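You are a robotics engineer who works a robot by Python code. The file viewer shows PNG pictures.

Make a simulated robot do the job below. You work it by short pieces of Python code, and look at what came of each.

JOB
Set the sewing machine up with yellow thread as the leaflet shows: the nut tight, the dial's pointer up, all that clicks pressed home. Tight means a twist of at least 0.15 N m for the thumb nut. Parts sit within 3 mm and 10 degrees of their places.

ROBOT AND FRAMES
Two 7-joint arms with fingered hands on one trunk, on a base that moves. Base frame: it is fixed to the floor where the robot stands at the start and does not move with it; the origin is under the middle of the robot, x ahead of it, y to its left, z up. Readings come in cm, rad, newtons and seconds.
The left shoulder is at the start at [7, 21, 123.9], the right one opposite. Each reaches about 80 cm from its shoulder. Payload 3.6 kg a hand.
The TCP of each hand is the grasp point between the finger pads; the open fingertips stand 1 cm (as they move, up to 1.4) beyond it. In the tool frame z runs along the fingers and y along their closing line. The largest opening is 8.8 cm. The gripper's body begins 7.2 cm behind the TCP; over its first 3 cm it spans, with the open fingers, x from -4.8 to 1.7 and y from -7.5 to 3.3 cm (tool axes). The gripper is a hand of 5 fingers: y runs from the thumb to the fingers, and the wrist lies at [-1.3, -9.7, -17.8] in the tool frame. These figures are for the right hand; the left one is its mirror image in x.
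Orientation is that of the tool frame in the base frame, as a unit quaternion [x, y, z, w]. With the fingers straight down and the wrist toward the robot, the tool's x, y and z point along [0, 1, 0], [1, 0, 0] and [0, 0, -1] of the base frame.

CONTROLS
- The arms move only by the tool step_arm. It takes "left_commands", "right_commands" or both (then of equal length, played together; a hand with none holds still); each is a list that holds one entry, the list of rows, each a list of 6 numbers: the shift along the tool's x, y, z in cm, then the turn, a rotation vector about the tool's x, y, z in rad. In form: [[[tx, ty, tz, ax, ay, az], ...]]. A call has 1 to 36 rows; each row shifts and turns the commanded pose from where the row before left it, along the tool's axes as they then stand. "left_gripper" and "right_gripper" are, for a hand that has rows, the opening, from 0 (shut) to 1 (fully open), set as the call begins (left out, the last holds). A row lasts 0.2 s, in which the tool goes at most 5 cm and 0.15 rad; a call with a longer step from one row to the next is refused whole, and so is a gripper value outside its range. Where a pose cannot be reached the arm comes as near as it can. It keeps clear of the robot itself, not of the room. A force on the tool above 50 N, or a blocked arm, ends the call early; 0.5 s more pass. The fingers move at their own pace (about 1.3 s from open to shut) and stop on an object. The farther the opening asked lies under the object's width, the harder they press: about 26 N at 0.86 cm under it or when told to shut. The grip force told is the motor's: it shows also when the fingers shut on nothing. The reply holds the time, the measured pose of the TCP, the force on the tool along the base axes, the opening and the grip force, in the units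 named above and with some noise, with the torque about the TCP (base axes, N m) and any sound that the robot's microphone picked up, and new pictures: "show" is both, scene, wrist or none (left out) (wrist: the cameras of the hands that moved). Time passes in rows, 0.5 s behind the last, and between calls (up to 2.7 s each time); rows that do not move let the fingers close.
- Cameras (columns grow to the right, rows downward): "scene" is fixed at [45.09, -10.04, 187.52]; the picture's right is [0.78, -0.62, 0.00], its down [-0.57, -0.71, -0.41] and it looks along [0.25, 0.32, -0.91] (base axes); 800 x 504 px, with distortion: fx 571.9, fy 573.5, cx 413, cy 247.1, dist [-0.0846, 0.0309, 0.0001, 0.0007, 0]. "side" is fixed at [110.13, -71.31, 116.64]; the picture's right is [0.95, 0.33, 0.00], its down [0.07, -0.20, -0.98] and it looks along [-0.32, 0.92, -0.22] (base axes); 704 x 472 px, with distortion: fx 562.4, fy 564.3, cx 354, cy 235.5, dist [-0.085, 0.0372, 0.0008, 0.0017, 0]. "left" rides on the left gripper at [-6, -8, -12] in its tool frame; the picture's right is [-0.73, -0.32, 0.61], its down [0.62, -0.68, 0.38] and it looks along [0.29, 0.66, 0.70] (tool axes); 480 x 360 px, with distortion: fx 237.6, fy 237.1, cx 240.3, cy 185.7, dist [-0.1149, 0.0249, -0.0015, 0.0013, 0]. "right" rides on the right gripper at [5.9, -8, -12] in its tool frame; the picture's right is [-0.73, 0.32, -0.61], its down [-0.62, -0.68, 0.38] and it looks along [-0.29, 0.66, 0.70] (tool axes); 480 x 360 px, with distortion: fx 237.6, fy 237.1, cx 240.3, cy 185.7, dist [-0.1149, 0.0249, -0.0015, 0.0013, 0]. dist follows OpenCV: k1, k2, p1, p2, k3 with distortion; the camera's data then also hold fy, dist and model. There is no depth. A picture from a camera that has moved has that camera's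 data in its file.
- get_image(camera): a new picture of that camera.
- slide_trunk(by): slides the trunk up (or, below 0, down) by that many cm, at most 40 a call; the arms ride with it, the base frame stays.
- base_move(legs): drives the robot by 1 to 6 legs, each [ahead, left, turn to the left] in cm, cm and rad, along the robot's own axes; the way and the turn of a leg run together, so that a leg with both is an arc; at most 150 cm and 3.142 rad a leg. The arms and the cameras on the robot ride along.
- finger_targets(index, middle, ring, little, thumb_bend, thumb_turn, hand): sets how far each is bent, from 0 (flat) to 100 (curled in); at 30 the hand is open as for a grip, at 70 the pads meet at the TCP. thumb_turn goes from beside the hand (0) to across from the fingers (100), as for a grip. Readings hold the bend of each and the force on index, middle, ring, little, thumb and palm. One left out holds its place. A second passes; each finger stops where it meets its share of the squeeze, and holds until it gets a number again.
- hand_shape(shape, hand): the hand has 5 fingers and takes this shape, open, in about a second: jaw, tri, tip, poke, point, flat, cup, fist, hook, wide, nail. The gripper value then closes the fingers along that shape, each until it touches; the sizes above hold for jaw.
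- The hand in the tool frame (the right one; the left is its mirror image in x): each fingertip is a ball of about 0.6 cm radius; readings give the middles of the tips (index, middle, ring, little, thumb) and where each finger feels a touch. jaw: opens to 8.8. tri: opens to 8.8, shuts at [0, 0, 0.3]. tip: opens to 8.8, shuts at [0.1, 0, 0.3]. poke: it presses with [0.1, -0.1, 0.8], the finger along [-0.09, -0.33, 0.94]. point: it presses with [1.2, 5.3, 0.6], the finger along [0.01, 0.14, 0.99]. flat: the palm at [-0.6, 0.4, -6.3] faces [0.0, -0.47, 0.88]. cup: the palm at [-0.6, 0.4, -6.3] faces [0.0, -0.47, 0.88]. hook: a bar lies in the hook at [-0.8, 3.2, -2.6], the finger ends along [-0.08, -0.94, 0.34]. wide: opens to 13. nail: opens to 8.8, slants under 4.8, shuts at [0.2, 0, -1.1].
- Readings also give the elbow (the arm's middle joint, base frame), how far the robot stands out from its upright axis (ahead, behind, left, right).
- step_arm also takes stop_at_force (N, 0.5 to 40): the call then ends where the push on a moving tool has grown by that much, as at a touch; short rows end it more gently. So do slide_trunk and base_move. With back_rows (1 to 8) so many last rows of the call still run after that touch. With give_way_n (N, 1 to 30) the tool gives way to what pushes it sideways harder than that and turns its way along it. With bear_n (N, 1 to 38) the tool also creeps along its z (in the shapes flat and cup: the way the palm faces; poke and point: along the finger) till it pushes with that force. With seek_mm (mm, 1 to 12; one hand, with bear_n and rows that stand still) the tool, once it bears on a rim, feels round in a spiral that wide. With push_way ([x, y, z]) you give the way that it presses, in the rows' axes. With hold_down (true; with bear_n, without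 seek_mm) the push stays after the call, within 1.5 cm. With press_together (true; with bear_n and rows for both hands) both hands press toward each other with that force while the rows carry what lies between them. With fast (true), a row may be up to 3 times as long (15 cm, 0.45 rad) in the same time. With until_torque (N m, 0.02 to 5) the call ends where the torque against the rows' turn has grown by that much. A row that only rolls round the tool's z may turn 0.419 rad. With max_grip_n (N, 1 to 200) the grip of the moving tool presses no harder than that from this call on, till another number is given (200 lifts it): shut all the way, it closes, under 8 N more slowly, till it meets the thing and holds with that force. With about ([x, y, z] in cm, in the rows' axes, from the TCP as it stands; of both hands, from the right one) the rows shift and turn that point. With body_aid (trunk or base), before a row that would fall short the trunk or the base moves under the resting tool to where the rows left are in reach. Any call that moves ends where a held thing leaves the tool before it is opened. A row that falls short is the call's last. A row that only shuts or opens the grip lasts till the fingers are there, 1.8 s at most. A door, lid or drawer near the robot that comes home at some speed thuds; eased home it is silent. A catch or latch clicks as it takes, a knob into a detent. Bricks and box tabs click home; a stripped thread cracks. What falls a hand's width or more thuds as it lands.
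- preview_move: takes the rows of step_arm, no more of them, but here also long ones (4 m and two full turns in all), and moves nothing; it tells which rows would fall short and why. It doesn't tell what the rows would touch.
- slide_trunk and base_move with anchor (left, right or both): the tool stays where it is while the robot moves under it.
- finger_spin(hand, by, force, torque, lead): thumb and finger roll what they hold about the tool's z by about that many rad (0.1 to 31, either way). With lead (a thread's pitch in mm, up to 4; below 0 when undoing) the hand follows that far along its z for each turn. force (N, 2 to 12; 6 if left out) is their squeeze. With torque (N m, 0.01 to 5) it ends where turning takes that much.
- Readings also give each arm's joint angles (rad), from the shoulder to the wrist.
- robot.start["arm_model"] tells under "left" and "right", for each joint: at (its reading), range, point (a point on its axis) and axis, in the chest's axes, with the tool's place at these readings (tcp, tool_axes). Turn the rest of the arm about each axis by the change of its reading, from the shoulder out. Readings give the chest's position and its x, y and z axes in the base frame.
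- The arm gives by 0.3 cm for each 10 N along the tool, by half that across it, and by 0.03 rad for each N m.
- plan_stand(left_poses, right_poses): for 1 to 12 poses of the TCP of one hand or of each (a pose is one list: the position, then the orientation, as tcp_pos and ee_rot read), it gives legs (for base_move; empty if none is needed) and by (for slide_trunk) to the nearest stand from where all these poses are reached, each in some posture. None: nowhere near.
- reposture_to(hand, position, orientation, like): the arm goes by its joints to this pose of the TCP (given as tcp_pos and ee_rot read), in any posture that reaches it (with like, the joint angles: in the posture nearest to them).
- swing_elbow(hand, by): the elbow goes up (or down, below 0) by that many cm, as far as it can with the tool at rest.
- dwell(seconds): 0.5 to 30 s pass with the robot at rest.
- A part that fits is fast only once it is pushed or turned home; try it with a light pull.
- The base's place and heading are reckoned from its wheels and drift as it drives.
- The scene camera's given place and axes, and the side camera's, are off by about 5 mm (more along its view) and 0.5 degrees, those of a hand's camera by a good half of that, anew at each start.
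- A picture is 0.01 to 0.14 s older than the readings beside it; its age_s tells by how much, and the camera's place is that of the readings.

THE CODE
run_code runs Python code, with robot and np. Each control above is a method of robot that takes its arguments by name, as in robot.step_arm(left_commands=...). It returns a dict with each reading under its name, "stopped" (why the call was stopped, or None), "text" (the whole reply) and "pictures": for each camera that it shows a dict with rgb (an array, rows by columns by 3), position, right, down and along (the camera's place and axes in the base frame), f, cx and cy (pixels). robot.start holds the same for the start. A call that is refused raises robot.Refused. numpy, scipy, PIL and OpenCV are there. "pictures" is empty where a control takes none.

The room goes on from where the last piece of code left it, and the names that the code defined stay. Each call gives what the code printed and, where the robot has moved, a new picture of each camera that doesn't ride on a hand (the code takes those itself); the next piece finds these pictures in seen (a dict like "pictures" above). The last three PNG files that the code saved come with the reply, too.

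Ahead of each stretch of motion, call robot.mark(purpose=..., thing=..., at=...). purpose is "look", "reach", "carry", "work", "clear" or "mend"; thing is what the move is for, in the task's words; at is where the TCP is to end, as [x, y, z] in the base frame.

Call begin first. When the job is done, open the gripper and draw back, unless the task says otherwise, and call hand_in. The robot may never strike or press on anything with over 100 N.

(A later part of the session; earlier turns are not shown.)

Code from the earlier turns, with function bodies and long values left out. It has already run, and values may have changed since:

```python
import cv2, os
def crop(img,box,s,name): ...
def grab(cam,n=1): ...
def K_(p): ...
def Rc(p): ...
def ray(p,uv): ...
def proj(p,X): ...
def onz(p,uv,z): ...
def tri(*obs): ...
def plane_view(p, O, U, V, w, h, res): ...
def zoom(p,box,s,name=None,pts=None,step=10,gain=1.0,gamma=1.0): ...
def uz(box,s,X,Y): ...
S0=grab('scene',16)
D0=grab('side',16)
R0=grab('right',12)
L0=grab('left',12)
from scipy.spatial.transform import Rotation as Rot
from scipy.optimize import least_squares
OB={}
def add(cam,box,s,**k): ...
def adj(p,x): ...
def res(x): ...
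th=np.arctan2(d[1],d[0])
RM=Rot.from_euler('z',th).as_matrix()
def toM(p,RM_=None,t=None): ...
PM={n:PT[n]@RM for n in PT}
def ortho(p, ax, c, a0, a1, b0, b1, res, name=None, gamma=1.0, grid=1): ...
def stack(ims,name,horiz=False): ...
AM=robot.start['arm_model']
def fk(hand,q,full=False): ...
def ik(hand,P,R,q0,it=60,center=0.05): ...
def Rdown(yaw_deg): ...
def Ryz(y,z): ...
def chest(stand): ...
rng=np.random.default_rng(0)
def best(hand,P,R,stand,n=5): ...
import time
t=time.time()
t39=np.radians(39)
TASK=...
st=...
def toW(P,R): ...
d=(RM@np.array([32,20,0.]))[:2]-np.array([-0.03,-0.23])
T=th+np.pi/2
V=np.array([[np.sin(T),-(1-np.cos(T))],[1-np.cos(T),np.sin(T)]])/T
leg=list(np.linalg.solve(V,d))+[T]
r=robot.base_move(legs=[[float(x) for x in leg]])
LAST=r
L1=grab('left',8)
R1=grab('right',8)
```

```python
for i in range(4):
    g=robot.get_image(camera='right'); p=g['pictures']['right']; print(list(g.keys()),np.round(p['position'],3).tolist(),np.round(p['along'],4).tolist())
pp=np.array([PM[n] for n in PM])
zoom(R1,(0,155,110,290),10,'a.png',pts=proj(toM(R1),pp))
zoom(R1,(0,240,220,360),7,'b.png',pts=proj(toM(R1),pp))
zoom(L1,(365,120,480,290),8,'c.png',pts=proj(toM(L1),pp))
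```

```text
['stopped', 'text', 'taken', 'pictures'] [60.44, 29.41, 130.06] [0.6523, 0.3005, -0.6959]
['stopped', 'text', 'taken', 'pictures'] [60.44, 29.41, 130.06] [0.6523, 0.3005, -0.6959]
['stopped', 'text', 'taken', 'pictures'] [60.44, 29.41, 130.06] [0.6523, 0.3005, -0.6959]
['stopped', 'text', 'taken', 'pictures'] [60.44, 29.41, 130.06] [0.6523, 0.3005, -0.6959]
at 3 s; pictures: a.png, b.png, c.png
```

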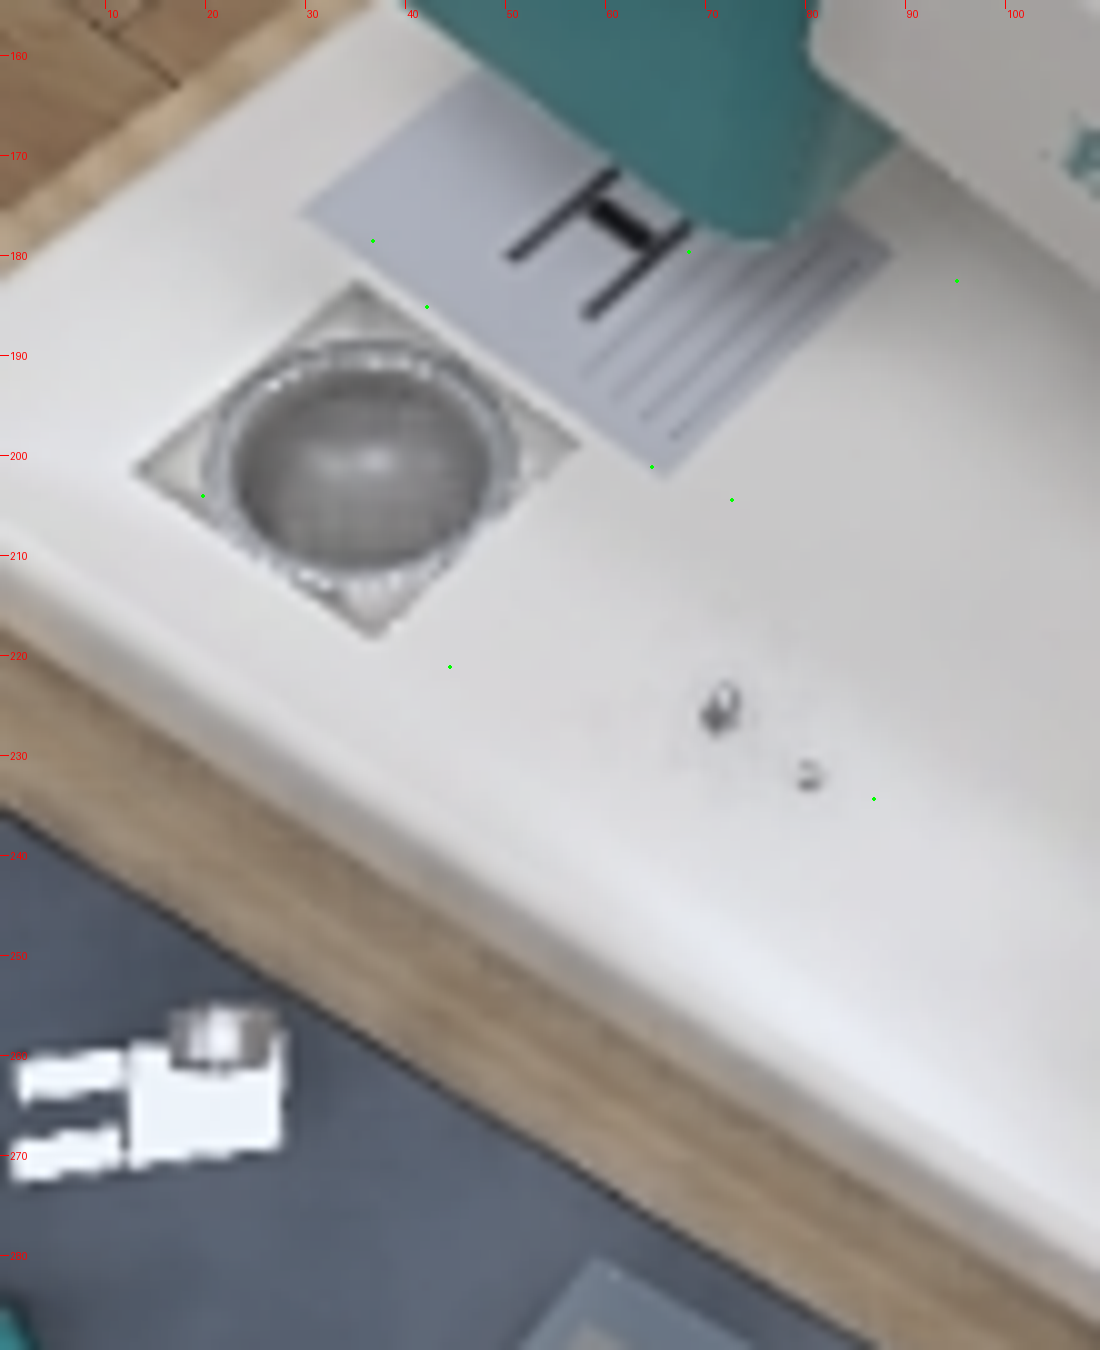

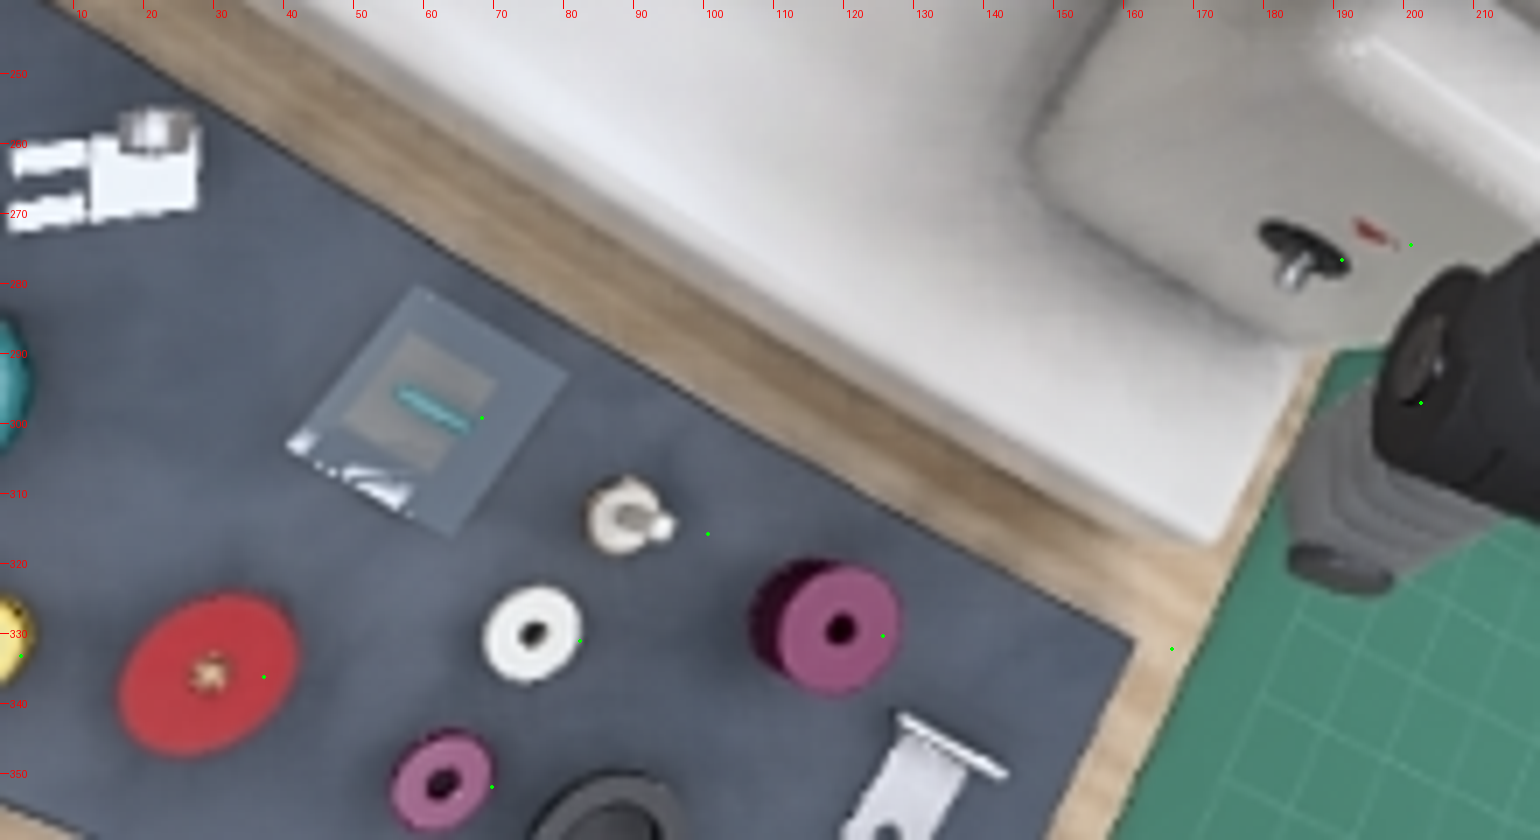

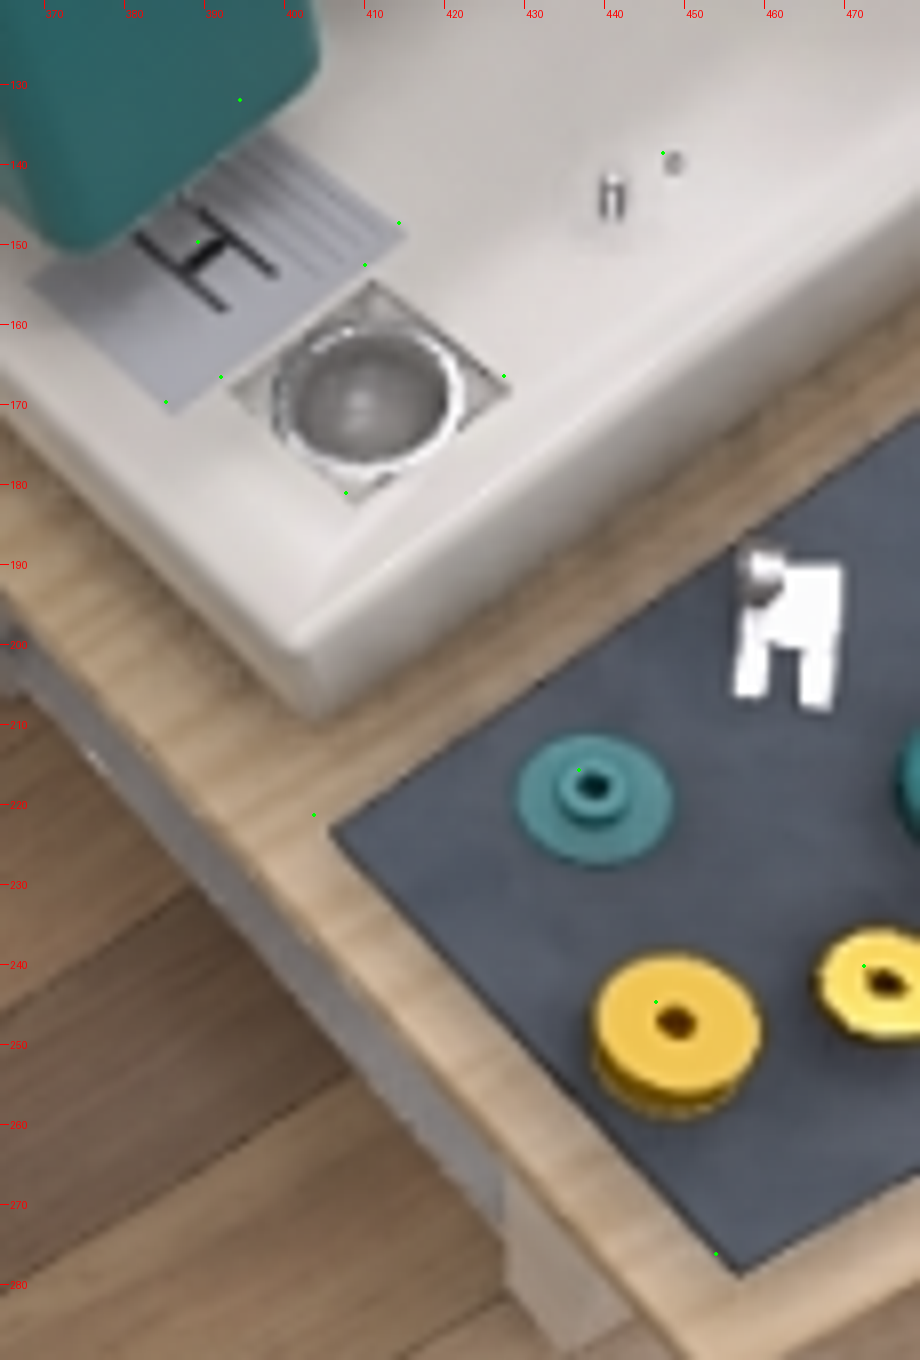

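```python
from scipy.sparse import lil_matrix
VIEW={'S':(toM(S0),'fix'),'D':(toM(D0),'fix'),'L':(toM(L0),'left0'),'R':(toM(R0),'right0'),'L1':(toM(L1),'left'),'R1':(toM(R1),'right')}
add('R1',(0,155),10,H=(621,225),npFL=(300,212),npFR=(666,480),npBR=(896,254),wFL=(131,469),wFR=(376,642),wBL=(357,279),wBR=(584,444),lpin=(810,778))
add('R1',(0,240),7,felt=(209,675),wbob=(533,633),pbob=(443,784),pspool=(841,629),pintop=(661,526),rib=(435,407),matBR=(1137,640),disc=(1305,249),tri=(1369,234))
add('L1',(365,120),8,H=(205,258),npFL=(172,417),npFR=(408,234),wBL=(227,391),wBR=(374,279),wFR=(513,390),wFL=(354,506),lpin=(674,163),matBL=(327,830),matFL=(741,1278),cap=(594,786),yspool=(675,1022),nut=(885,983))
GROUPS=[['matBL','matFL','matBR','matFR'],['H','npFL','npFR','npBR','wFL','wFR','wBL','wBR'],['lBL','lBR'],['ybob','pbob','wbob'],['yspool','pspool']]
MOUNT={'left':np.zeros(6),'right':np.zeros(6)}; DRIFT=np.zeros(6); VX={}
def mount(p,m):
    q=dict(p); R=Rc(p); q['position']=np.array(p['position'])+m[:3]@R
    q['right'],q['down'],q['along']=Rot.from_rotvec(m[3:]).as_matrix().T@R; return q
def drift(p,d):
    q=dict(p); R=Rot.from_rotvec(d[3:]).as_matrix(); c=np.array([30,65,80.])
    q['position']=R@(np.array(p['position'])-c)+c+d[:3]
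    for k in ('right','down','along'): q[k]=R@np.array(p[k])
    return q
def camv(v,mo,dr,x):
    p,kind=VIEW[v]
    if kind!='fix': p=mount(p,mo[kind.rstrip('0')])
    p=adj(p,x)
    if kind in('fix','left0','right0'): p=drift(p,dr)
    return p
def fproj(p,X):
    Y=(np.asarray(X,float)-p['position'])@np.array([p['right'],p['down'],p['along']]).T
    x=Y[...,0]/Y[...,2]; y=Y[...,1]/Y[...,2]; r2=x*x+y*y
    k1,k2,p1,p2,k3=p['dist']; c=1+k1*r2+k2*r2*r2
    return np.stack([(x*c+2*p1*x*y+p2*(r2+2*x*x))*p['f']+p['cx'],(y*c+p1*(r2+2*y*y)+2*p2*x*y)*p['fy']+p['cy']],-1)
EXTRA=[]
def BA(show=False,sp=0.04,sr=0.0015):
    global DRIFT,PM,CV
    vs=list(VIEW); ns=list(OB); nv=len(vs)
    for n in ns:
        if n not in PM: PM[n]=tri(*[(camv(v,MOUNT,DRIFT,VX.get(v,np.zeros(6))),uv) for v,uv in OB[n].items()])[0]
    idx={v:[i for i,n in enumerate(ns) if v in OB[n]] for v in vs}
    uvs={v:np.array([OB[ns[i]][v] for i in idx[v]]) for v in vs}
    x0=np.r_[MOUNT['left'],MOUNT['right'],DRIFT,np.concatenate([VX.get(v,np.zeros(6)) for v in vs]),np.array([PM[n] for n in ns]).ravel()]
    cache={}
    def res(x):
        mo={'left':x[:6],'right':x[6:12]}; dr=x[12:18]; X=x[18+6*nv:].reshape(-1,3)
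        r=[x[:6]/np.array([.2]*3+[.004]*3),x[6:12]/np.array([.2]*3+[.004]*3),dr/np.array([2,2,.05,.0007,.0007,.03])]
        for i,v in enumerate(vs):
            xv=x[18+6*i:24+6*i]; r.append(xv/(np.array([.4]*3+[.006]*3) if VIEW[v][1]=='fix' else np.array([sp]*3+[sr]*3)))
            key=(v,x[:18].tobytes(),xv.tobytes())
            if key not in cache: cache[key]=camv(v,mo,dr,xv)
            if len(idx[v]): r.append(((fproj(cache[key],X[idx[v]])-uvs[v])/(0.3 if v in('S','D','L','R','L1','R1') else 0.45)).ravel())
        for g in GROUPS:
            z=X[[ns.index(n) for n in g],2]; r.append((z-z.mean())/0.02)
        for f in EXTRA: r.append(np.atleast_1d(f(dict(zip(ns,X)),mo)))
        return np.concatenate(r)
    s=least_squares(res,x0,loss='soft_l1',f_scale=2,x_scale='jac',max_nfev=25); x=s.x
    MOUNT['left']=x[:6];MOUNT['right']=x[6:12];DRIFT=x[12:18]
    for i,v in enumerate(vs): VX[v]=x[18+6*i:24+6*i]
    for n,X in zip(ns,x[18+6*nv:].reshape(-1,3)): PM[n]=X
    CV={v:camv(v,MOUNT,DRIFT,VX[v]) for v in vs}; k=np.array([1,1,1,57.3,57.3,57.3])
    print('cost %.1f'%s.cost,'mountL',MOUNT['left']*k,'mountR',MOUNT['right']*k,'drift',DRIFT*k)
    for v in vs:
        if len(idx[v]):
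            e=fproj(CV[v],np.array([PM[ns[i]] for i in idx[v]]))-uvs[v]
            if show or v==vs[-1]: print(v,VX[v]*k,'rms %.2f'%np.sqrt((e**2).mean()),[(ns[i],ee.round(1).tolist()) for i,ee in zip(idx[v],e) if np.abs(ee).max()>0.8])
BA(True)
for n in PM: print(n,PM[n],end='; ')
```

```text
cost 28.9 mountL [-0.17  0.15  0.28 -0.1  -0.05  0.04] mountR [ 0.15  0.12  0.02  0.02  0.23 -0.3 ] drift [-0.53 -0.29  0.01 -0.01 -0.01  0.44]
S [ 0.44 -0.48  0.21 -0.16 -0.27 -0.01] rms 0.12 []
D [-0.48 -0.09  0.2   0.03  0.05  0.15] rms 0.13 []
L [-0.01  0.01 -0.01 -0.03  0.04  0.03] rms 0.15 []
R [ 0.01 -0.    0.01  0.01 -0.03 -0.02] rms 0.11 []
L1 [-0.    0.    0.01  0.04  0.01 -0.03] rms 0.11 []
R1 [ 0.   -0.   -0.01 -0.02 -0.03  0.03] rms 0.10 []
matBL [ 6.14 66.45 76.4 ]; matFL [ 6.25 53.   76.4 ]; cap [11.39 63.33 77.91]; yspool [ 8.39 57.68 80.77]; nut [12.57 56.35 78.41]; ybob [22.33 55.18 77.77]; dial [17.96 58.29 78.21]; ptr_in [17.91 58.13 78.28]; ptr_out [18.22 56.37 78.45]; matBR [46.97 66.76 76.39]; matFR [47.08 53.35 76.39]; felt [26.63 56.65 77.88]; pintop [32.28 63.34 84.57]; wbob [32.11 60.17 77.76]; pspool [37.98 63.37 80.77]; pbob [32.34 56.72 77.77]; case [36.52 56.76 77.99]; gh1 [42.84 59.63 76.93]; gh2 [42.76 57.86 76.9 ]; rib [26.95 63.32 78.09]; tri [40.21 74.41 95.32]; disc [40.21 74.4  91.95]; H [13.48 79.02 82.77]; npFL [ 9.8  75.79 82.77]; npFR [17.23 75.85 82.78]; npBR [17.19 81.78 82.78]; wFL [11.27 70.9  82.77]; wFR [15.88 70.89 82.77]; wBL [11.25 75.45 82.77]; wBR [15.83 75.49 82.77]; lpin [22.51 73.05 82.84]; sock [ 30.94  81.95 104.09]; lTL [ 50.86  91.99 102.45]; lBL [51.09 76.9  76.53]; lBR [93.08 77.39 76.53];
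at 3 s; pictures: none, as the robot has not moved
```

```python
from scipy.spatial.transform import Slerp
from scipy.interpolate import CubicSpline, PchipInterpolator
LOG=[]
def upd(r,quiet=False,hand=None):
    global LAST
    LAST=r; LOG.append({k:v for k,v in r.items() if k!='pictures'})
    if not quiet:
        for h in ([hand] if hand else ['left','right']): status(h)
        ex=[l for l in r['text'].split('\n') if not l.startswith(('left_','right_','clock','trunk travel','robot x','stands out','chest'))]
        print('  t=%.1f'%r['clock'],'stopped:',r['stopped'],ex)
    return r
def pose(h,r=None):
    r=r or LAST
    return np.array(r[h+'_tcp_pos'])@RM, RM.T@Rot.from_quat(r[h+'_ee_rot']).as_matrix()
def status(h,r=None):
    r=r or LAST; P,R=pose(h,r)
    print(h,'P',P,'y',R[:,1].round(3).tolist(),'z',R[:,2].round(3).tolist(),'F',np.array(r[h+'_wrist_force'])@RM,'M',np.array(r[h+'_moment'])@RM,'w',r[h+'_width'],'grip',r[h+'_finger_force'],'ff',r[h+'_finger forces'],'q',np.round(r[h+'_joint angles'],2).tolist())
def rows_from(P,R,poses):
    out=[]
    for Pn,Rn in poses:
        out.append([float(a) for a in np.r_[R.T@(Pn-P),Rot.from_matrix(R.T@Rn).as_rotvec()]]); P,R=Pn,Rn
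    return out
def path(P0,R0,wps,v=4.0,w=0.12,n=None,ease=True):
    Ps=np.array([P0]+[np.array(a[0],float) for a in wps]); Rs=[R0]
    for a in wps: Rs.append(a[1] if a[1] is not None else Rs[-1])
    Rs=Rot.from_matrix(np.array(Rs))
    dc=np.maximum(np.linalg.norm(np.diff(Ps,axis=0),axis=1)/v,(Rs[:-1].inv()*Rs[1:]).magnitude()/w)+1e-6
    s=np.r_[0,np.cumsum(dc)]; f=PchipInterpolator(s,Ps) ; sl=Slerp(s,Rs)
    ss=np.linspace(0,s[-1],400); PP=f(ss); RR=sl(np.clip(ss,0,s[-1]))
    c=np.r_[0,np.cumsum(np.maximum(np.linalg.norm(np.diff(PP,axis=0),axis=1)/v,(RR[:-1].inv()*RR[1:]).magnitude()/w)+1e-9)]
    N=n or int(np.ceil(c[-1]))+(2 if ease else 0); N=max(N,1)
    wt=np.ones(N)
    if ease and N>=3:
        ramp=[0.35,0.7] if N>=6 else [0.55]
        for i,a in enumerate(ramp): wt[i]=a; wt[-1-i]=a
    t=np.interp(np.cumsum(wt)/wt.sum()*c[-1],c,ss); t=np.clip(t,0,s[-1])
    return [(f(x),sl(x).as_matrix()) for x in t]
def plan(h,wps,**k):
    P,R=pose(h); return rows_from(P,R,path(P,R,wps,**k))
def preview(h,wps,**k):
    rw=plan(h,wps,**k); print(len(rw),'rows:',robot.preview_move(**{h+'_commands':[rw]})['text']); return rw
def step(h,rw,grip=None,quiet=False,**k):
    a={h+'_commands':[rw]}
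    if grip is not None: a[h+'_gripper']=float(grip)
    return upd(robot.step_arm(**a,**k),quiet,h)
def go(h,wps,grip=None,v=4.0,w=0.12,n=None,ease=True,hold=0,quiet=False,**k):
    return step(h,plan(h,wps,v=v,w=w,n=n,ease=ease)+[[0.]*6]*hold,grip,quiet,**k)
def mark(p,t,P): robot.mark(purpose=p,thing=t,at=[float(a) for a in RM@np.array(P,float)])
def snap(h,name=None,n=6):
    p=toM(grab(h,n))
    if name: VIEW[name]=(p,h)
    return mount(p,MOUNT[h])
def fixcam(c,n=6):
    p=dict(CV['S' if c=='scene' else 'D']); p['rgb']=grab(c,n)['rgb']; return p
mark('reach','bobbin case',(36.5,56.7,77.8))
upd(robot.hand_shape(shape='tri',hand='left')); print(LAST['left_fingertips'],LAST['left_bend'])
rw=preview('left',[((20,55,100),Rdown(83)),((36.3,56.3,84),Rdown(80))])
```

```text
left P [ -6.04  60.03 122.68] y [-0.001, 1.0, -0.002] z [0.001, -0.002, -1.0] F [1.08 0.29 0.9 ] M [0.   0.01 0.03] w 8.67 grip 0.0 ff [0.1, 0.0, 0.1, 0.1, 0.0, 0.0] q [0.62, 1.86, -0.17, 2.15, 1.71, -1.25, 0.54]
right P [ 32.11  70.3  117.83] y [0.0, 1.0, -0.003] z [0.003, -0.003, -1.0] F [-0.03 -0.42  0.6 ] M [-0.01  0.03  0.01] w 8.77 grip 0.0 ff [0.0, 0.1, 0.0, 0.0, 0.0, 0.0] q [2.05, 0.39, -1.72, 1.86, -1.78, 1.41, -1.64]
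  t=3.6 stopped: None []
[[-0.67, 4.88, 0.16], [0.74, 4.98, 0.31], [2.11, -0.62, -4.28], [3.03, -0.82, -4.72], [0.05, -5.08, 0.11]] [31.0, 30.0, 93.0, 92.0, 30.0, 97.0]
17 rows: left hand would fall short: row 5, 6, 7, 8, 9, 10, 11, 12, 13, 14, 15, 16 (row 5: joint 4 at its end (1 is at the shoulder); short by 3.1 cm and 0.017 rad; another posture of the arm reaches the last pose; with body_aid the robot looks for a place from which the rows are in reach)
left fingertips at the last pose, as now bent (base frame): [[68.7, 20.4, 83.9], [67.9, 21.6, 83.8], [62.5, 19.1, 88.4], [61.9, 19.8, 88.8], [60.5, 14.8, 84.0]]
at 4 s; pictures: scene, side
```

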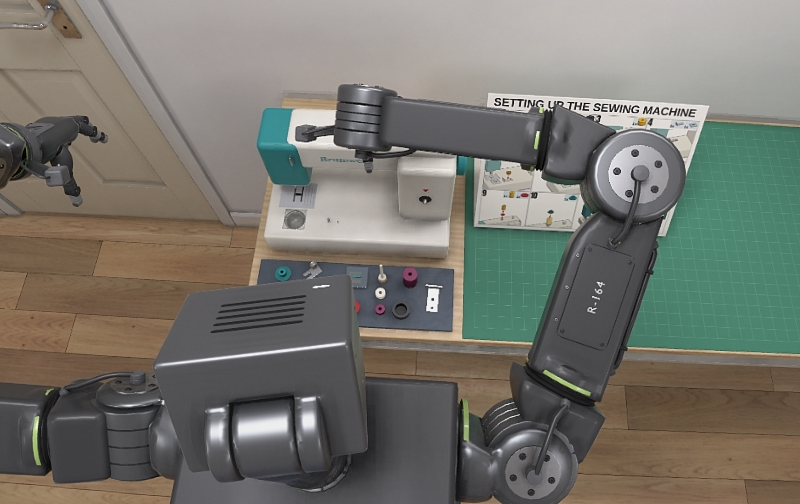

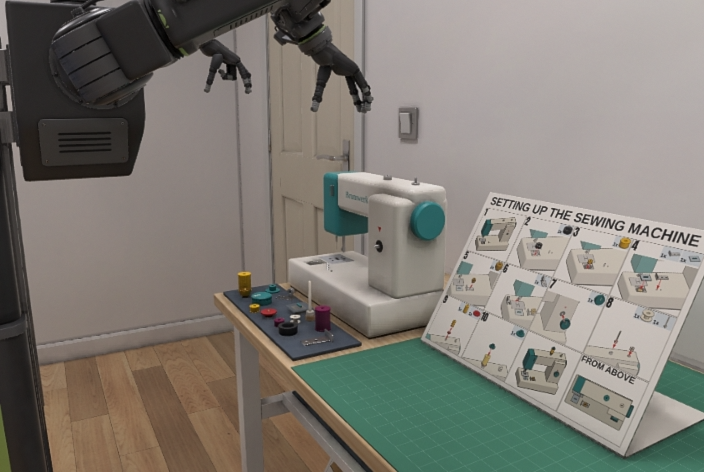

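```python
rw=preview('left',[((10,66,106),Rdown(78)),((27,60,91),Rdown(72)),((36.3,56.4,83),Rdown(70))])
```

```text
18 rows: left hand would fall short: row 12, 13, 14, 15, 16, 17, 18 (row 12: joint 1, 2 at its end (1 is at the shoulder); short by 1.5 cm and 0.0 rad; another posture of the arm reaches the last pose; with body_aid the robot looks for a place from which the rows are in reach)
left fingertips at the last pose, as now bent (base frame): [[69.1, 19.7, 82.8], [68.5, 21.0, 82.7], [62.9, 19.5, 87.3], [62.4, 20.3, 87.7], [60.1, 15.6, 82.9]]
at 4 s; pictures: scene, side
```

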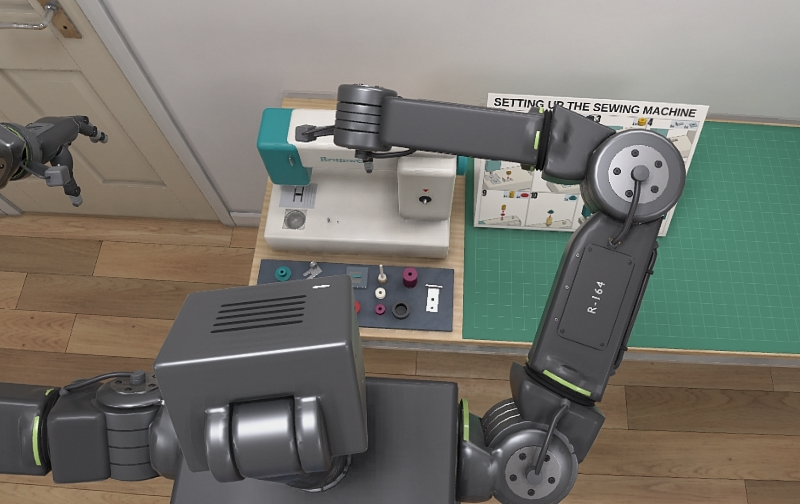

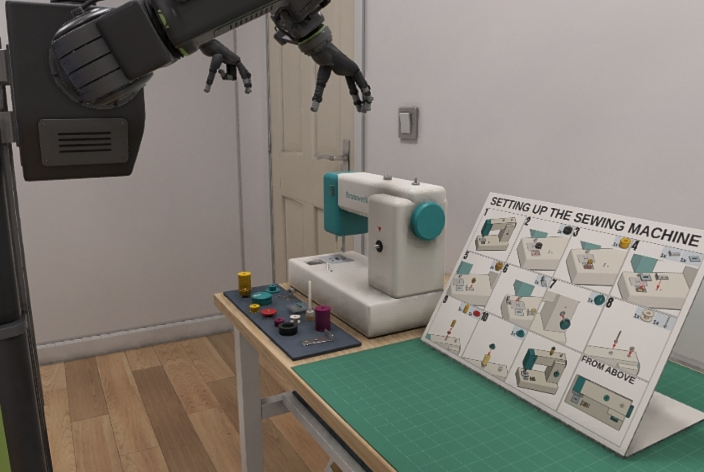

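```python
def chestM(r=None):
    r=r or LAST
    return np.array(r['chest position'])@RM, RM.T@np.array(r['chest axes']).T
def fkM(h,q):
    c,Rch=chestM(); p,R,pts,ax=fk(h,q,True); return c+Rch@p,Rch@R,c+pts@Rch.T
def ikM(h,P,R,q0,it=80,center=0.05):
    c,Rch=chestM(); return ik(h,Rch.T@(np.array(P)-c),Rch.T@R,q0,it,center)
print(chestM(),fkM('left',LAST['left_joint angles'])[0],fkM('right',LAST['right_joint angles'])[0])
Pt=np.array([35.5,55.5,88]); Rt=Rdown(70)
for q0 in ([0.8,0.3,-1.5,1.7,0.3,-1,0.9],[0.5,0.4,-1.2,1.7,0.3,-1,0.9],[1.0,0.5,-1.7,1.8,0.6,-1,1.2]):
    q,e,m=ikM('left',Pt,Rt,q0); print(q,e,m,fkM('left',q)[2][3])
qa=np.array(LAST['left_joint angles'])
for s in np.linspace(0,1,11):
    p,R,pts=fkM('left',qa+(q-qa)*s); print(round(s,1),p,R[:,2],'wrist',pts[5],'elbow',pts[3])
```

```text
(array([ 31.55,  20.27, 123.88]), array([[-0., -1., -0.],
       [ 1., -0.,  0.],
       [-0., -0.,  1.]])) [ -5.91  59.78 122.74] [ 32.13  70.04 117.98]
[ 1.58  0.11 -2.25  2.15  0.5  -1.26  2.09] 2.631966235888258e-14 0.15599617470599303 [  9.4   57.75 122.22]
[ 1.58  0.11 -2.25  2.15  0.5  -1.26  2.09] 3.557295187658459e-14 0.1559939710878926 [  9.4   57.75 122.22]
[ 1.58  0.11 -2.25  2.15  0.5  -1.26  2.09] 3.6914964193448094e-14 0.15599637752019357 [  9.4   57.75 122.22]
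0.0 [ -5.91  59.78 122.74] [ 0. -0. -1.] wrist [ -7.18  50.12 140.53] elbow [-18.88  24.6  132.24]
0.1 [ -4.39  61.84 116.95] [ 0.15 -0.05 -0.99] wrist [ -7.6   52.98 134.91] elbow [-19.92  27.5  127.45]
0.2 [ -0.6   63.79 111.53] [ 0.27 -0.1  -0.96] wrist [ -5.51  55.93 129.57] elbow [-19.83  31.21 123.22]
0.3 [  4.95  65.2  106.85] [ 0.34 -0.16 -0.93] wrist [ -1.23  58.44 124.94] elbow [-18.65  35.49 119.81]
0.4 [ 11.54  65.69 103.03] [ 0.36 -0.22 -0.91] wrist [  4.61  59.98 121.22] elbow [-16.47  40.04 117.38]
0.5 [18.36 65.09 99.96] [ 0.35 -0.25 -0.9 ] wrist [ 11.24  60.18 118.31] elbow [-13.39  44.55 116.03]
0.6 [24.65 63.47 97.36] [ 0.3  -0.27 -0.91] wrist [ 17.84  58.9  115.91] elbow [ -9.6   48.72 115.72]
0.7 [29.79 61.15 94.96] [ 0.23 -0.25 -0.94] wrist [ 23.61  56.35 113.67] elbow [ -5.25  52.28 116.38]
0.8 [33.38 58.66 92.57] [ 0.15 -0.2  -0.97] wrist [ 27.93  53.01 111.28] elbow [ -0.52  55.06 117.82]
0.9 [35.26 56.59 90.19] [ 0.07 -0.12 -0.99] wrist [ 30.43  49.59 108.6 ] elbow [  4.41  56.9  119.84]
1.0 [35.5 55.5 88. ] [ 0.  0. -1.] wrist [ 31.    46.82 105.77] elbow [  9.4   57.75 122.22]
at 4 s; pictures: none, as the robot has not moved
```

```python
def circle(h,P,R,dz=0,sign=-1,N=72):
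    c,Rch=chestM(); c=c+[0,0,dz]; Pl=Rch.T@(np.array(P)-c); Rl=Rch.T@R
    rg0=np.array(AM[h]['range']); AM[h]['range']=[[-9,9]]*7
    try:
        q,e,m=ik(h,Pl,Rl,[0.5,0.4,-1.0,1.6,0.3,sign*1.0,0.5],60,0); out=[]
        if e>0.1: return []
        for sg in (1,-1):
            qq=q.copy(); prev=None
            for i in range(N//2):
                p,r,pts,axs=fk(h,qq,True); J=np.r_[np.cross(axs,p-pts).T/30,axs.T]; nv=np.linalg.svd(J)[2][-1]
                nv=nv*(sg*np.sign(nv[2]) if prev is None else np.sign(nv@prev)); prev=nv
                qq,e,m=ik(h,Pl,Rl,qq+0.12*nv,3,0)
                out.append((np.minimum(qq-rg0[:,0],rg0[:,1]-qq).min(),qq.copy(),c+Rch@fk(h,qq,True)[2][3]))
    finally: AM[h]['range']=rg0.tolist()
    return sorted(out,key=lambda a:-a[0])
for dz in (0,8):
  for n,P,R in [('above',(35.5,55.5,88),Rdown(60)),('case',(36.5,56.7,77.6),Rdown(60)),('well',(13.6,73.2,83),Rdown(90)),('ybob',(22.3,55.2,77.6),Rdown(65)),('cover',(27,63.3,78),Rdown(90)),('stud',(20.7,73,84),Rdown(90))]:
    o=circle('left',P,R,dz); print(dz,n,[(round(m,2),q.round(2).tolist(),e.round(0).tolist()) for m,q,e in o[:1]])
```

```text
0 above [(np.float64(0.27), [1.62, 0.14, -2.3, 2.16, 0.43, -1.11, 1.99], [8.0, 58.0, 123.0])]
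0 case [(np.float64(0.36), [1.2, 0.21, -2.19, 1.83, 0.21, -1.06, 1.76], [7.0, 55.0, 111.0])]
0 well [(np.float64(0.55), [1.33, 0.75, -2.01, 1.73, 0.47, -0.87, 1.59], [-8.0, 50.0, 117.0])]
0 ybob [(np.float64(0.41), [0.77, 0.81, -1.76, 2.08, 0.0, -1.0, 1.35], [-10.0, 43.0, 107.0])]
0 cover [(np.float64(0.27), [-0.12, -0.14, -0.37, 1.81, -0.39, -1.14, 0.36], [16.0, 26.0, 94.0])]
0 stud [(np.float64(0.45), [1.41, 0.54, -2.09, 1.72, 0.53, -0.97, 1.74], [-3.0, 54.0, 118.0])]
8 above [(np.float64(0.3), [1.28, 0.22, -2.23, 1.95, 0.23, -1.11, 1.82], [6.0, 56.0, 121.0])]
8 case [(np.float64(0.54), [0.07, 0.15, -0.92, 1.54, -0.15, -0.87, 0.5], [8.0, 31.0, 101.0])]
8 well [(np.float64(0.65), [1.08, 0.66, -1.9, 1.49, 0.32, -0.77, 1.6], [-6.0, 49.0, 119.0])]
8 ybob [(np.float64(0.64), [-0.11, 0.47, -0.72, 1.78, 0.0, -0.78, 0.45], [-2.0, 26.0, 104.0])]
8 cover [(np.float64(0.45), [-0.01, 0.05, -0.56, 1.52, -0.36, -0.96, 0.7], [11.0, 29.0, 101.0])]
8 stud [(np.float64(0.53), [1.15, 0.49, -1.99, 1.49, 0.37, -0.88, 1.71], [-1.0, 52.0, 119.0])]
at 4 s; pictures: none, as the robot has not moved
```

```python
Pt=np.array([36.3,56.5,84.5]); Rt=Rdown(62)
o=circle('left',Pt,Rt,8); cand=[a for a in o if a[1][0]<0.7]; q=cand[0][1]; print(cand[0])
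c0=LAST['chest position']; 
qa=np.array(LAST['left_joint angles'])
for s in np.linspace(0,1,11):
    p,R,pts=fkM('left',qa+(q-qa)*s); print(round(s,1),p+[0,0,8],R[:,2],'wrist',pts[5]+[0,0,8],'elbow',pts[3]+[0,0,8])
def repost(h,P,R,like=None):
    w=toW(P,R); a=dict(hand=h,position=[float(x) for x in w[:3]],orientation=[float(x) for x in w[3:]])
    if like is not None: a['like']=[float(x) for x in like]
    return upd(robot.reposture_to(**a),hand=h)
upd(robot.slide_trunk(by=8),hand='left')
```

```text
(np.float64(0.35171920222072783), array([-0.15, -0.04, -0.63,  1.8 , -0.2 , -1.06,  0.14]), array([ 13.63,  24.75, 101.31]))
0.0 [ -5.91  59.78 130.74] [ 0. -0. -1.] wrist [ -7.18  50.12 148.53] elbow [-18.88  24.6  140.24]
0.1 [ -6.14  63.39 124.94] [ 0.   -0.01 -1.  ] wrist [ -7.95  53.89 142.78] elbow [-19.91  28.23 135.36]
0.2 [ -5.26  66.16 118.38] [ 0.   -0.01 -1.  ] wrist [ -7.56  56.93 136.3 ] elbow [-19.79  31.12 129.93]
0.3 [ -3.21  67.92 111.41] [-0.   -0.03 -1.  ] wrist [ -5.95  59.02 129.42] elbow [-18.53  33.11 124.23]
0.4 [  0.01  68.56 104.43] [-0.   -0.04 -1.  ] wrist [ -3.14  60.02 122.56] elbow [-16.17  34.12 118.57]
0.5 [ 4.36 68.08 97.89] [-0.01 -0.05 -1.  ] wrist [  0.81  59.91 116.12] elbow [-12.81  34.16 113.29]
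0.6 [ 9.7  66.62 92.23] [-0.01 -0.05 -1.  ] wrist [  5.75  58.76 110.51] elbow [ -8.57  33.31 108.68]
0.7 [15.84 64.4  87.81] [-0.01 -0.05 -1.  ] wrist [ 11.48  56.76 106.09] elbow [ -3.61  31.71 105.01]
0.8 [22.54 61.73 84.94] [-0.01 -0.05 -1.  ] wrist [ 17.74  54.17 103.14] elbow [  1.88  29.58 102.48]
0.9 [29.47 58.96 83.82] [-0.01 -0.03 -1.  ] wrist [ 24.23  51.31 101.85] elbow [  7.7   27.17 101.23]
1.0 [36.3 56.5 84.5] [ 0.  0. -1.] wrist [ 30.64  48.54 102.28] elbow [ 13.63  24.75 101.31]
left P [ -5.94  60.06 130.53] y [-0.001, 1.0, -0.002] z [0.001, -0.002, -1.0] F [-0.19 -0.84 -0.4 ] M [-0.03  0.02  0.  ] w 8.67 grip 0.1 ff [0.0, 0.0, 0.0, 0.0, 0.0, 0.0] q [0.62, 1.86, -0.18, 2.15, 1.71, -1.25, 0.54]
  t=5.2 stopped: None []
at 5 s; pictures: scene, side
```

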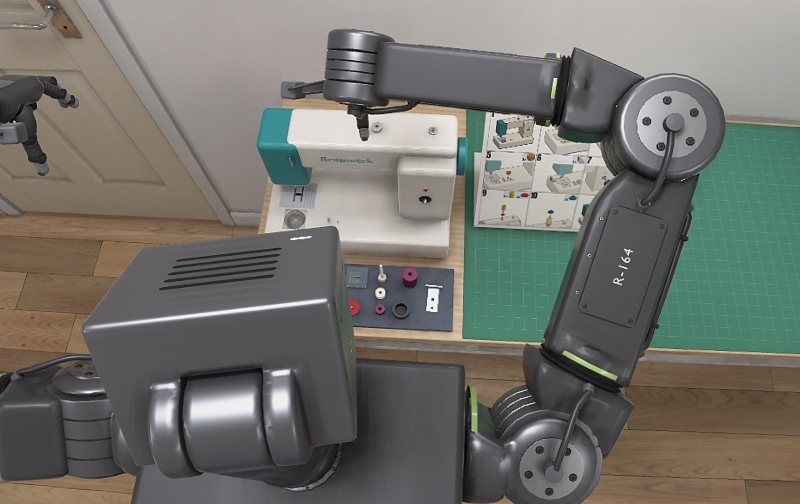

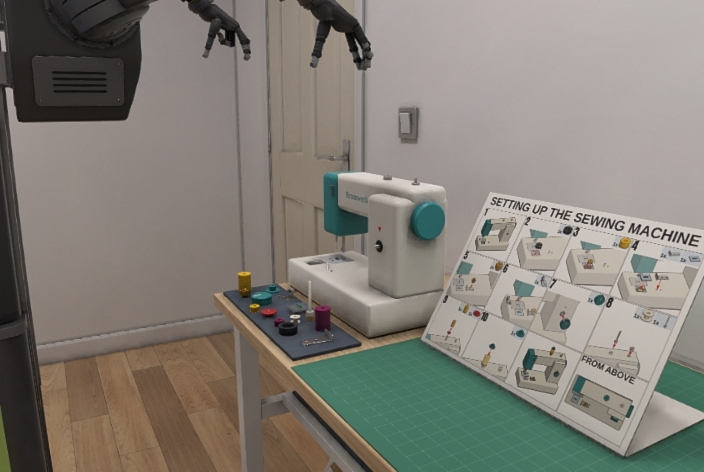

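```python
Pt=np.array([18,60,93.]); Rt=Rdown(70)
o=circle('left',Pt,Rt,0); cand=[a for a in o if a[1][0]<0.6]; q=cand[0][1]; print(cand[0])
qa=np.array(LAST['left_joint angles'])
PP=np.array([fkM('left',qa+(q-qa)*s)[0] for s in np.linspace(0,1,11)]); print(PP)
assert PP[:,2].min()>91 and PP[:,1].max()<69
repost('left',Pt,Rt,q)
L2=snap('left','L2')
zoom(L2,(0,0,480,360),3,'a.png',pts=fproj(L2,np.array(list(PM.values()))),step=20)
```

```text
(np.float64(0.31981870602890794), array([ 0.5 ,  0.93, -1.16,  2.19,  0.29, -1.09,  0.95]), array([-12.14,  37.74, 114.55]))
[[ -5.84  59.71 130.74]
 [ -6.38  61.41 126.23]
 [ -6.21  62.78 121.57]
 [ -5.32  63.78 116.91]
 [ -3.74  64.42 112.35]
 [ -1.48  64.68 108.02]
 [  1.4   64.55 104.02]
 [  4.86  64.03 100.44]
 [  8.83  63.11  97.35]
 [ 13.24  61.77  94.85]
 [ 18.    60.    93.  ]]
left P [17.92 60.   92.95] y [0.343, 0.939, -0.003] z [0.001, -0.004, -1.0] F [-0.33 -0.69 -0.2 ] M [ 0.03  0.03 -0.02] w 8.67 grip 0.0 ff [0.0, 0.0, 0.0, 0.0, 0.1, 0.0] q [0.49, 0.93, -1.15, 2.2, 0.29, -1.09, 0.94]
  t=7.9 stopped: None []
at 8 s; pictures: scene, side, a.png
```

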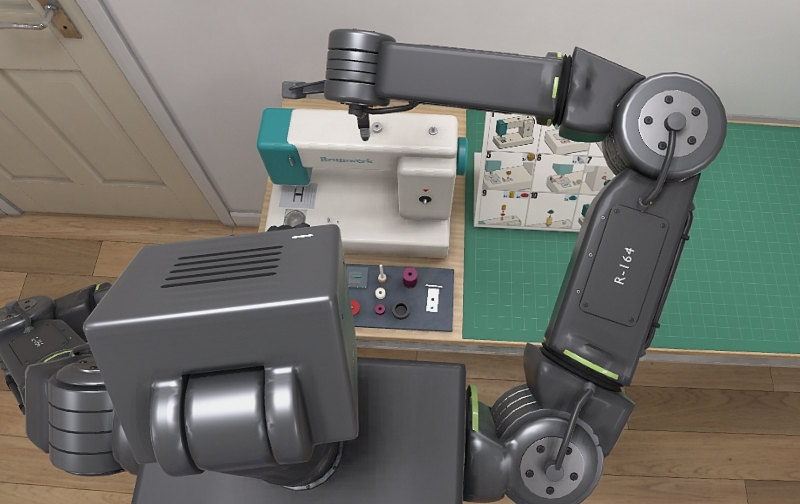

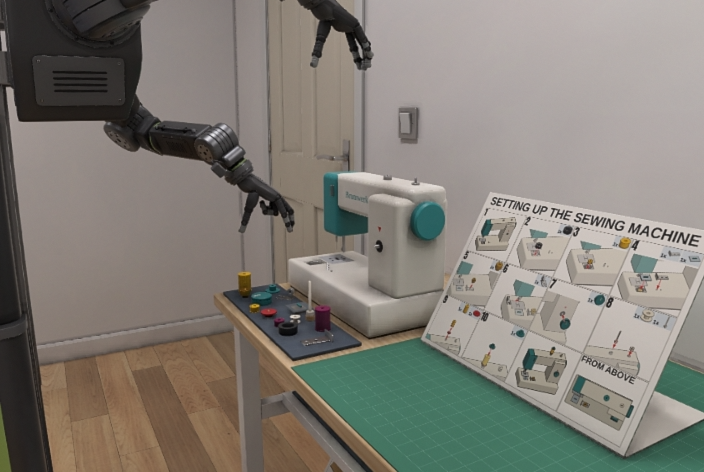

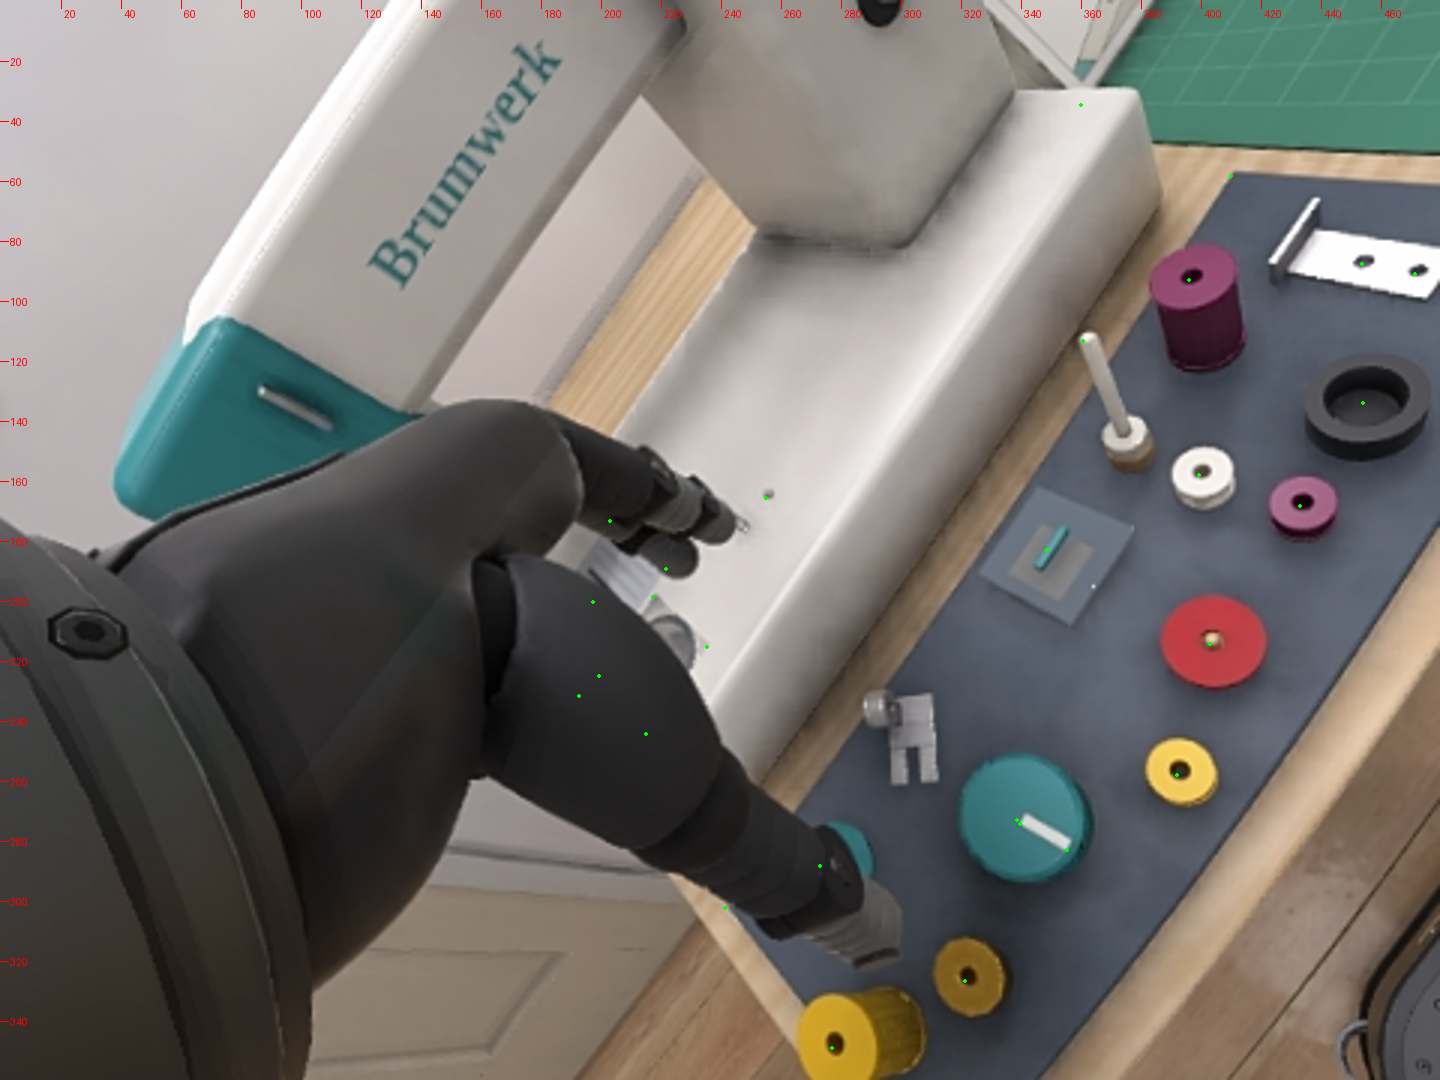

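```python
def blob(p,uv,rad,dark=True,it=3):
    g=np.asarray(p['rgb']).astype(float).max(2) if dark else np.asarray(p['rgb']).astype(float).min(2)
    c=np.array(uv,float); s=6
    for i in range(it):
        n=int(rad*s); ax=np.arange(-n,n+1)/s; X,Y=np.meshgrid(ax,ax)
        P=cv2.remap(g.astype(np.float32),(X+c[0]).astype(np.float32),(Y+c[1]).astype(np.float32),cv2.INTER_CUBIC)
        rr=np.hypot(X,Y); bg=np.median(P[(rr>rad*.85)&(rr<=rad)]); D=(bg-P if dark else P-bg)*(rr<=rad)
        W=(D>0.35*D.max()); c=c+[X[W].mean(),Y[W].mean()]
    return tuple(c)
def auto(v,names,rad=5.5,dark=True):
    p=camv(v,MOUNT,DRIFT,VX.get(v,np.zeros(6)))
    for n in names:
        u=fproj(p,PM[n]); b=blob(p,u,rad,dark); OB[n][v]=b; print(n,np.round(np.array(b)-u,1),end=' ')
    print()
auto('L2',['pspool','wbob','pbob','ybob','nut','yspool','gh1','gh2'],6.5)
zoom(L2,(280,215,330,270),20,'a.png',step=5,gamma=0.8)
zoom(L2,(315,55,480,215),8,'b.png',gamma=0.8)
```

```text
pspool [ 0.9 -1.1] wbob [ 0.9 -1.3] pbob [ 0.9 -1.2] ybob [ 1.1 -1.5] nut [ 1.3 -1.7] yspool [ 1.1 -1.4] gh1 [ 0.7 -0.9] gh2 [ 1.2 -1.1]
at 8 s; pictures: a.png, b.png
```

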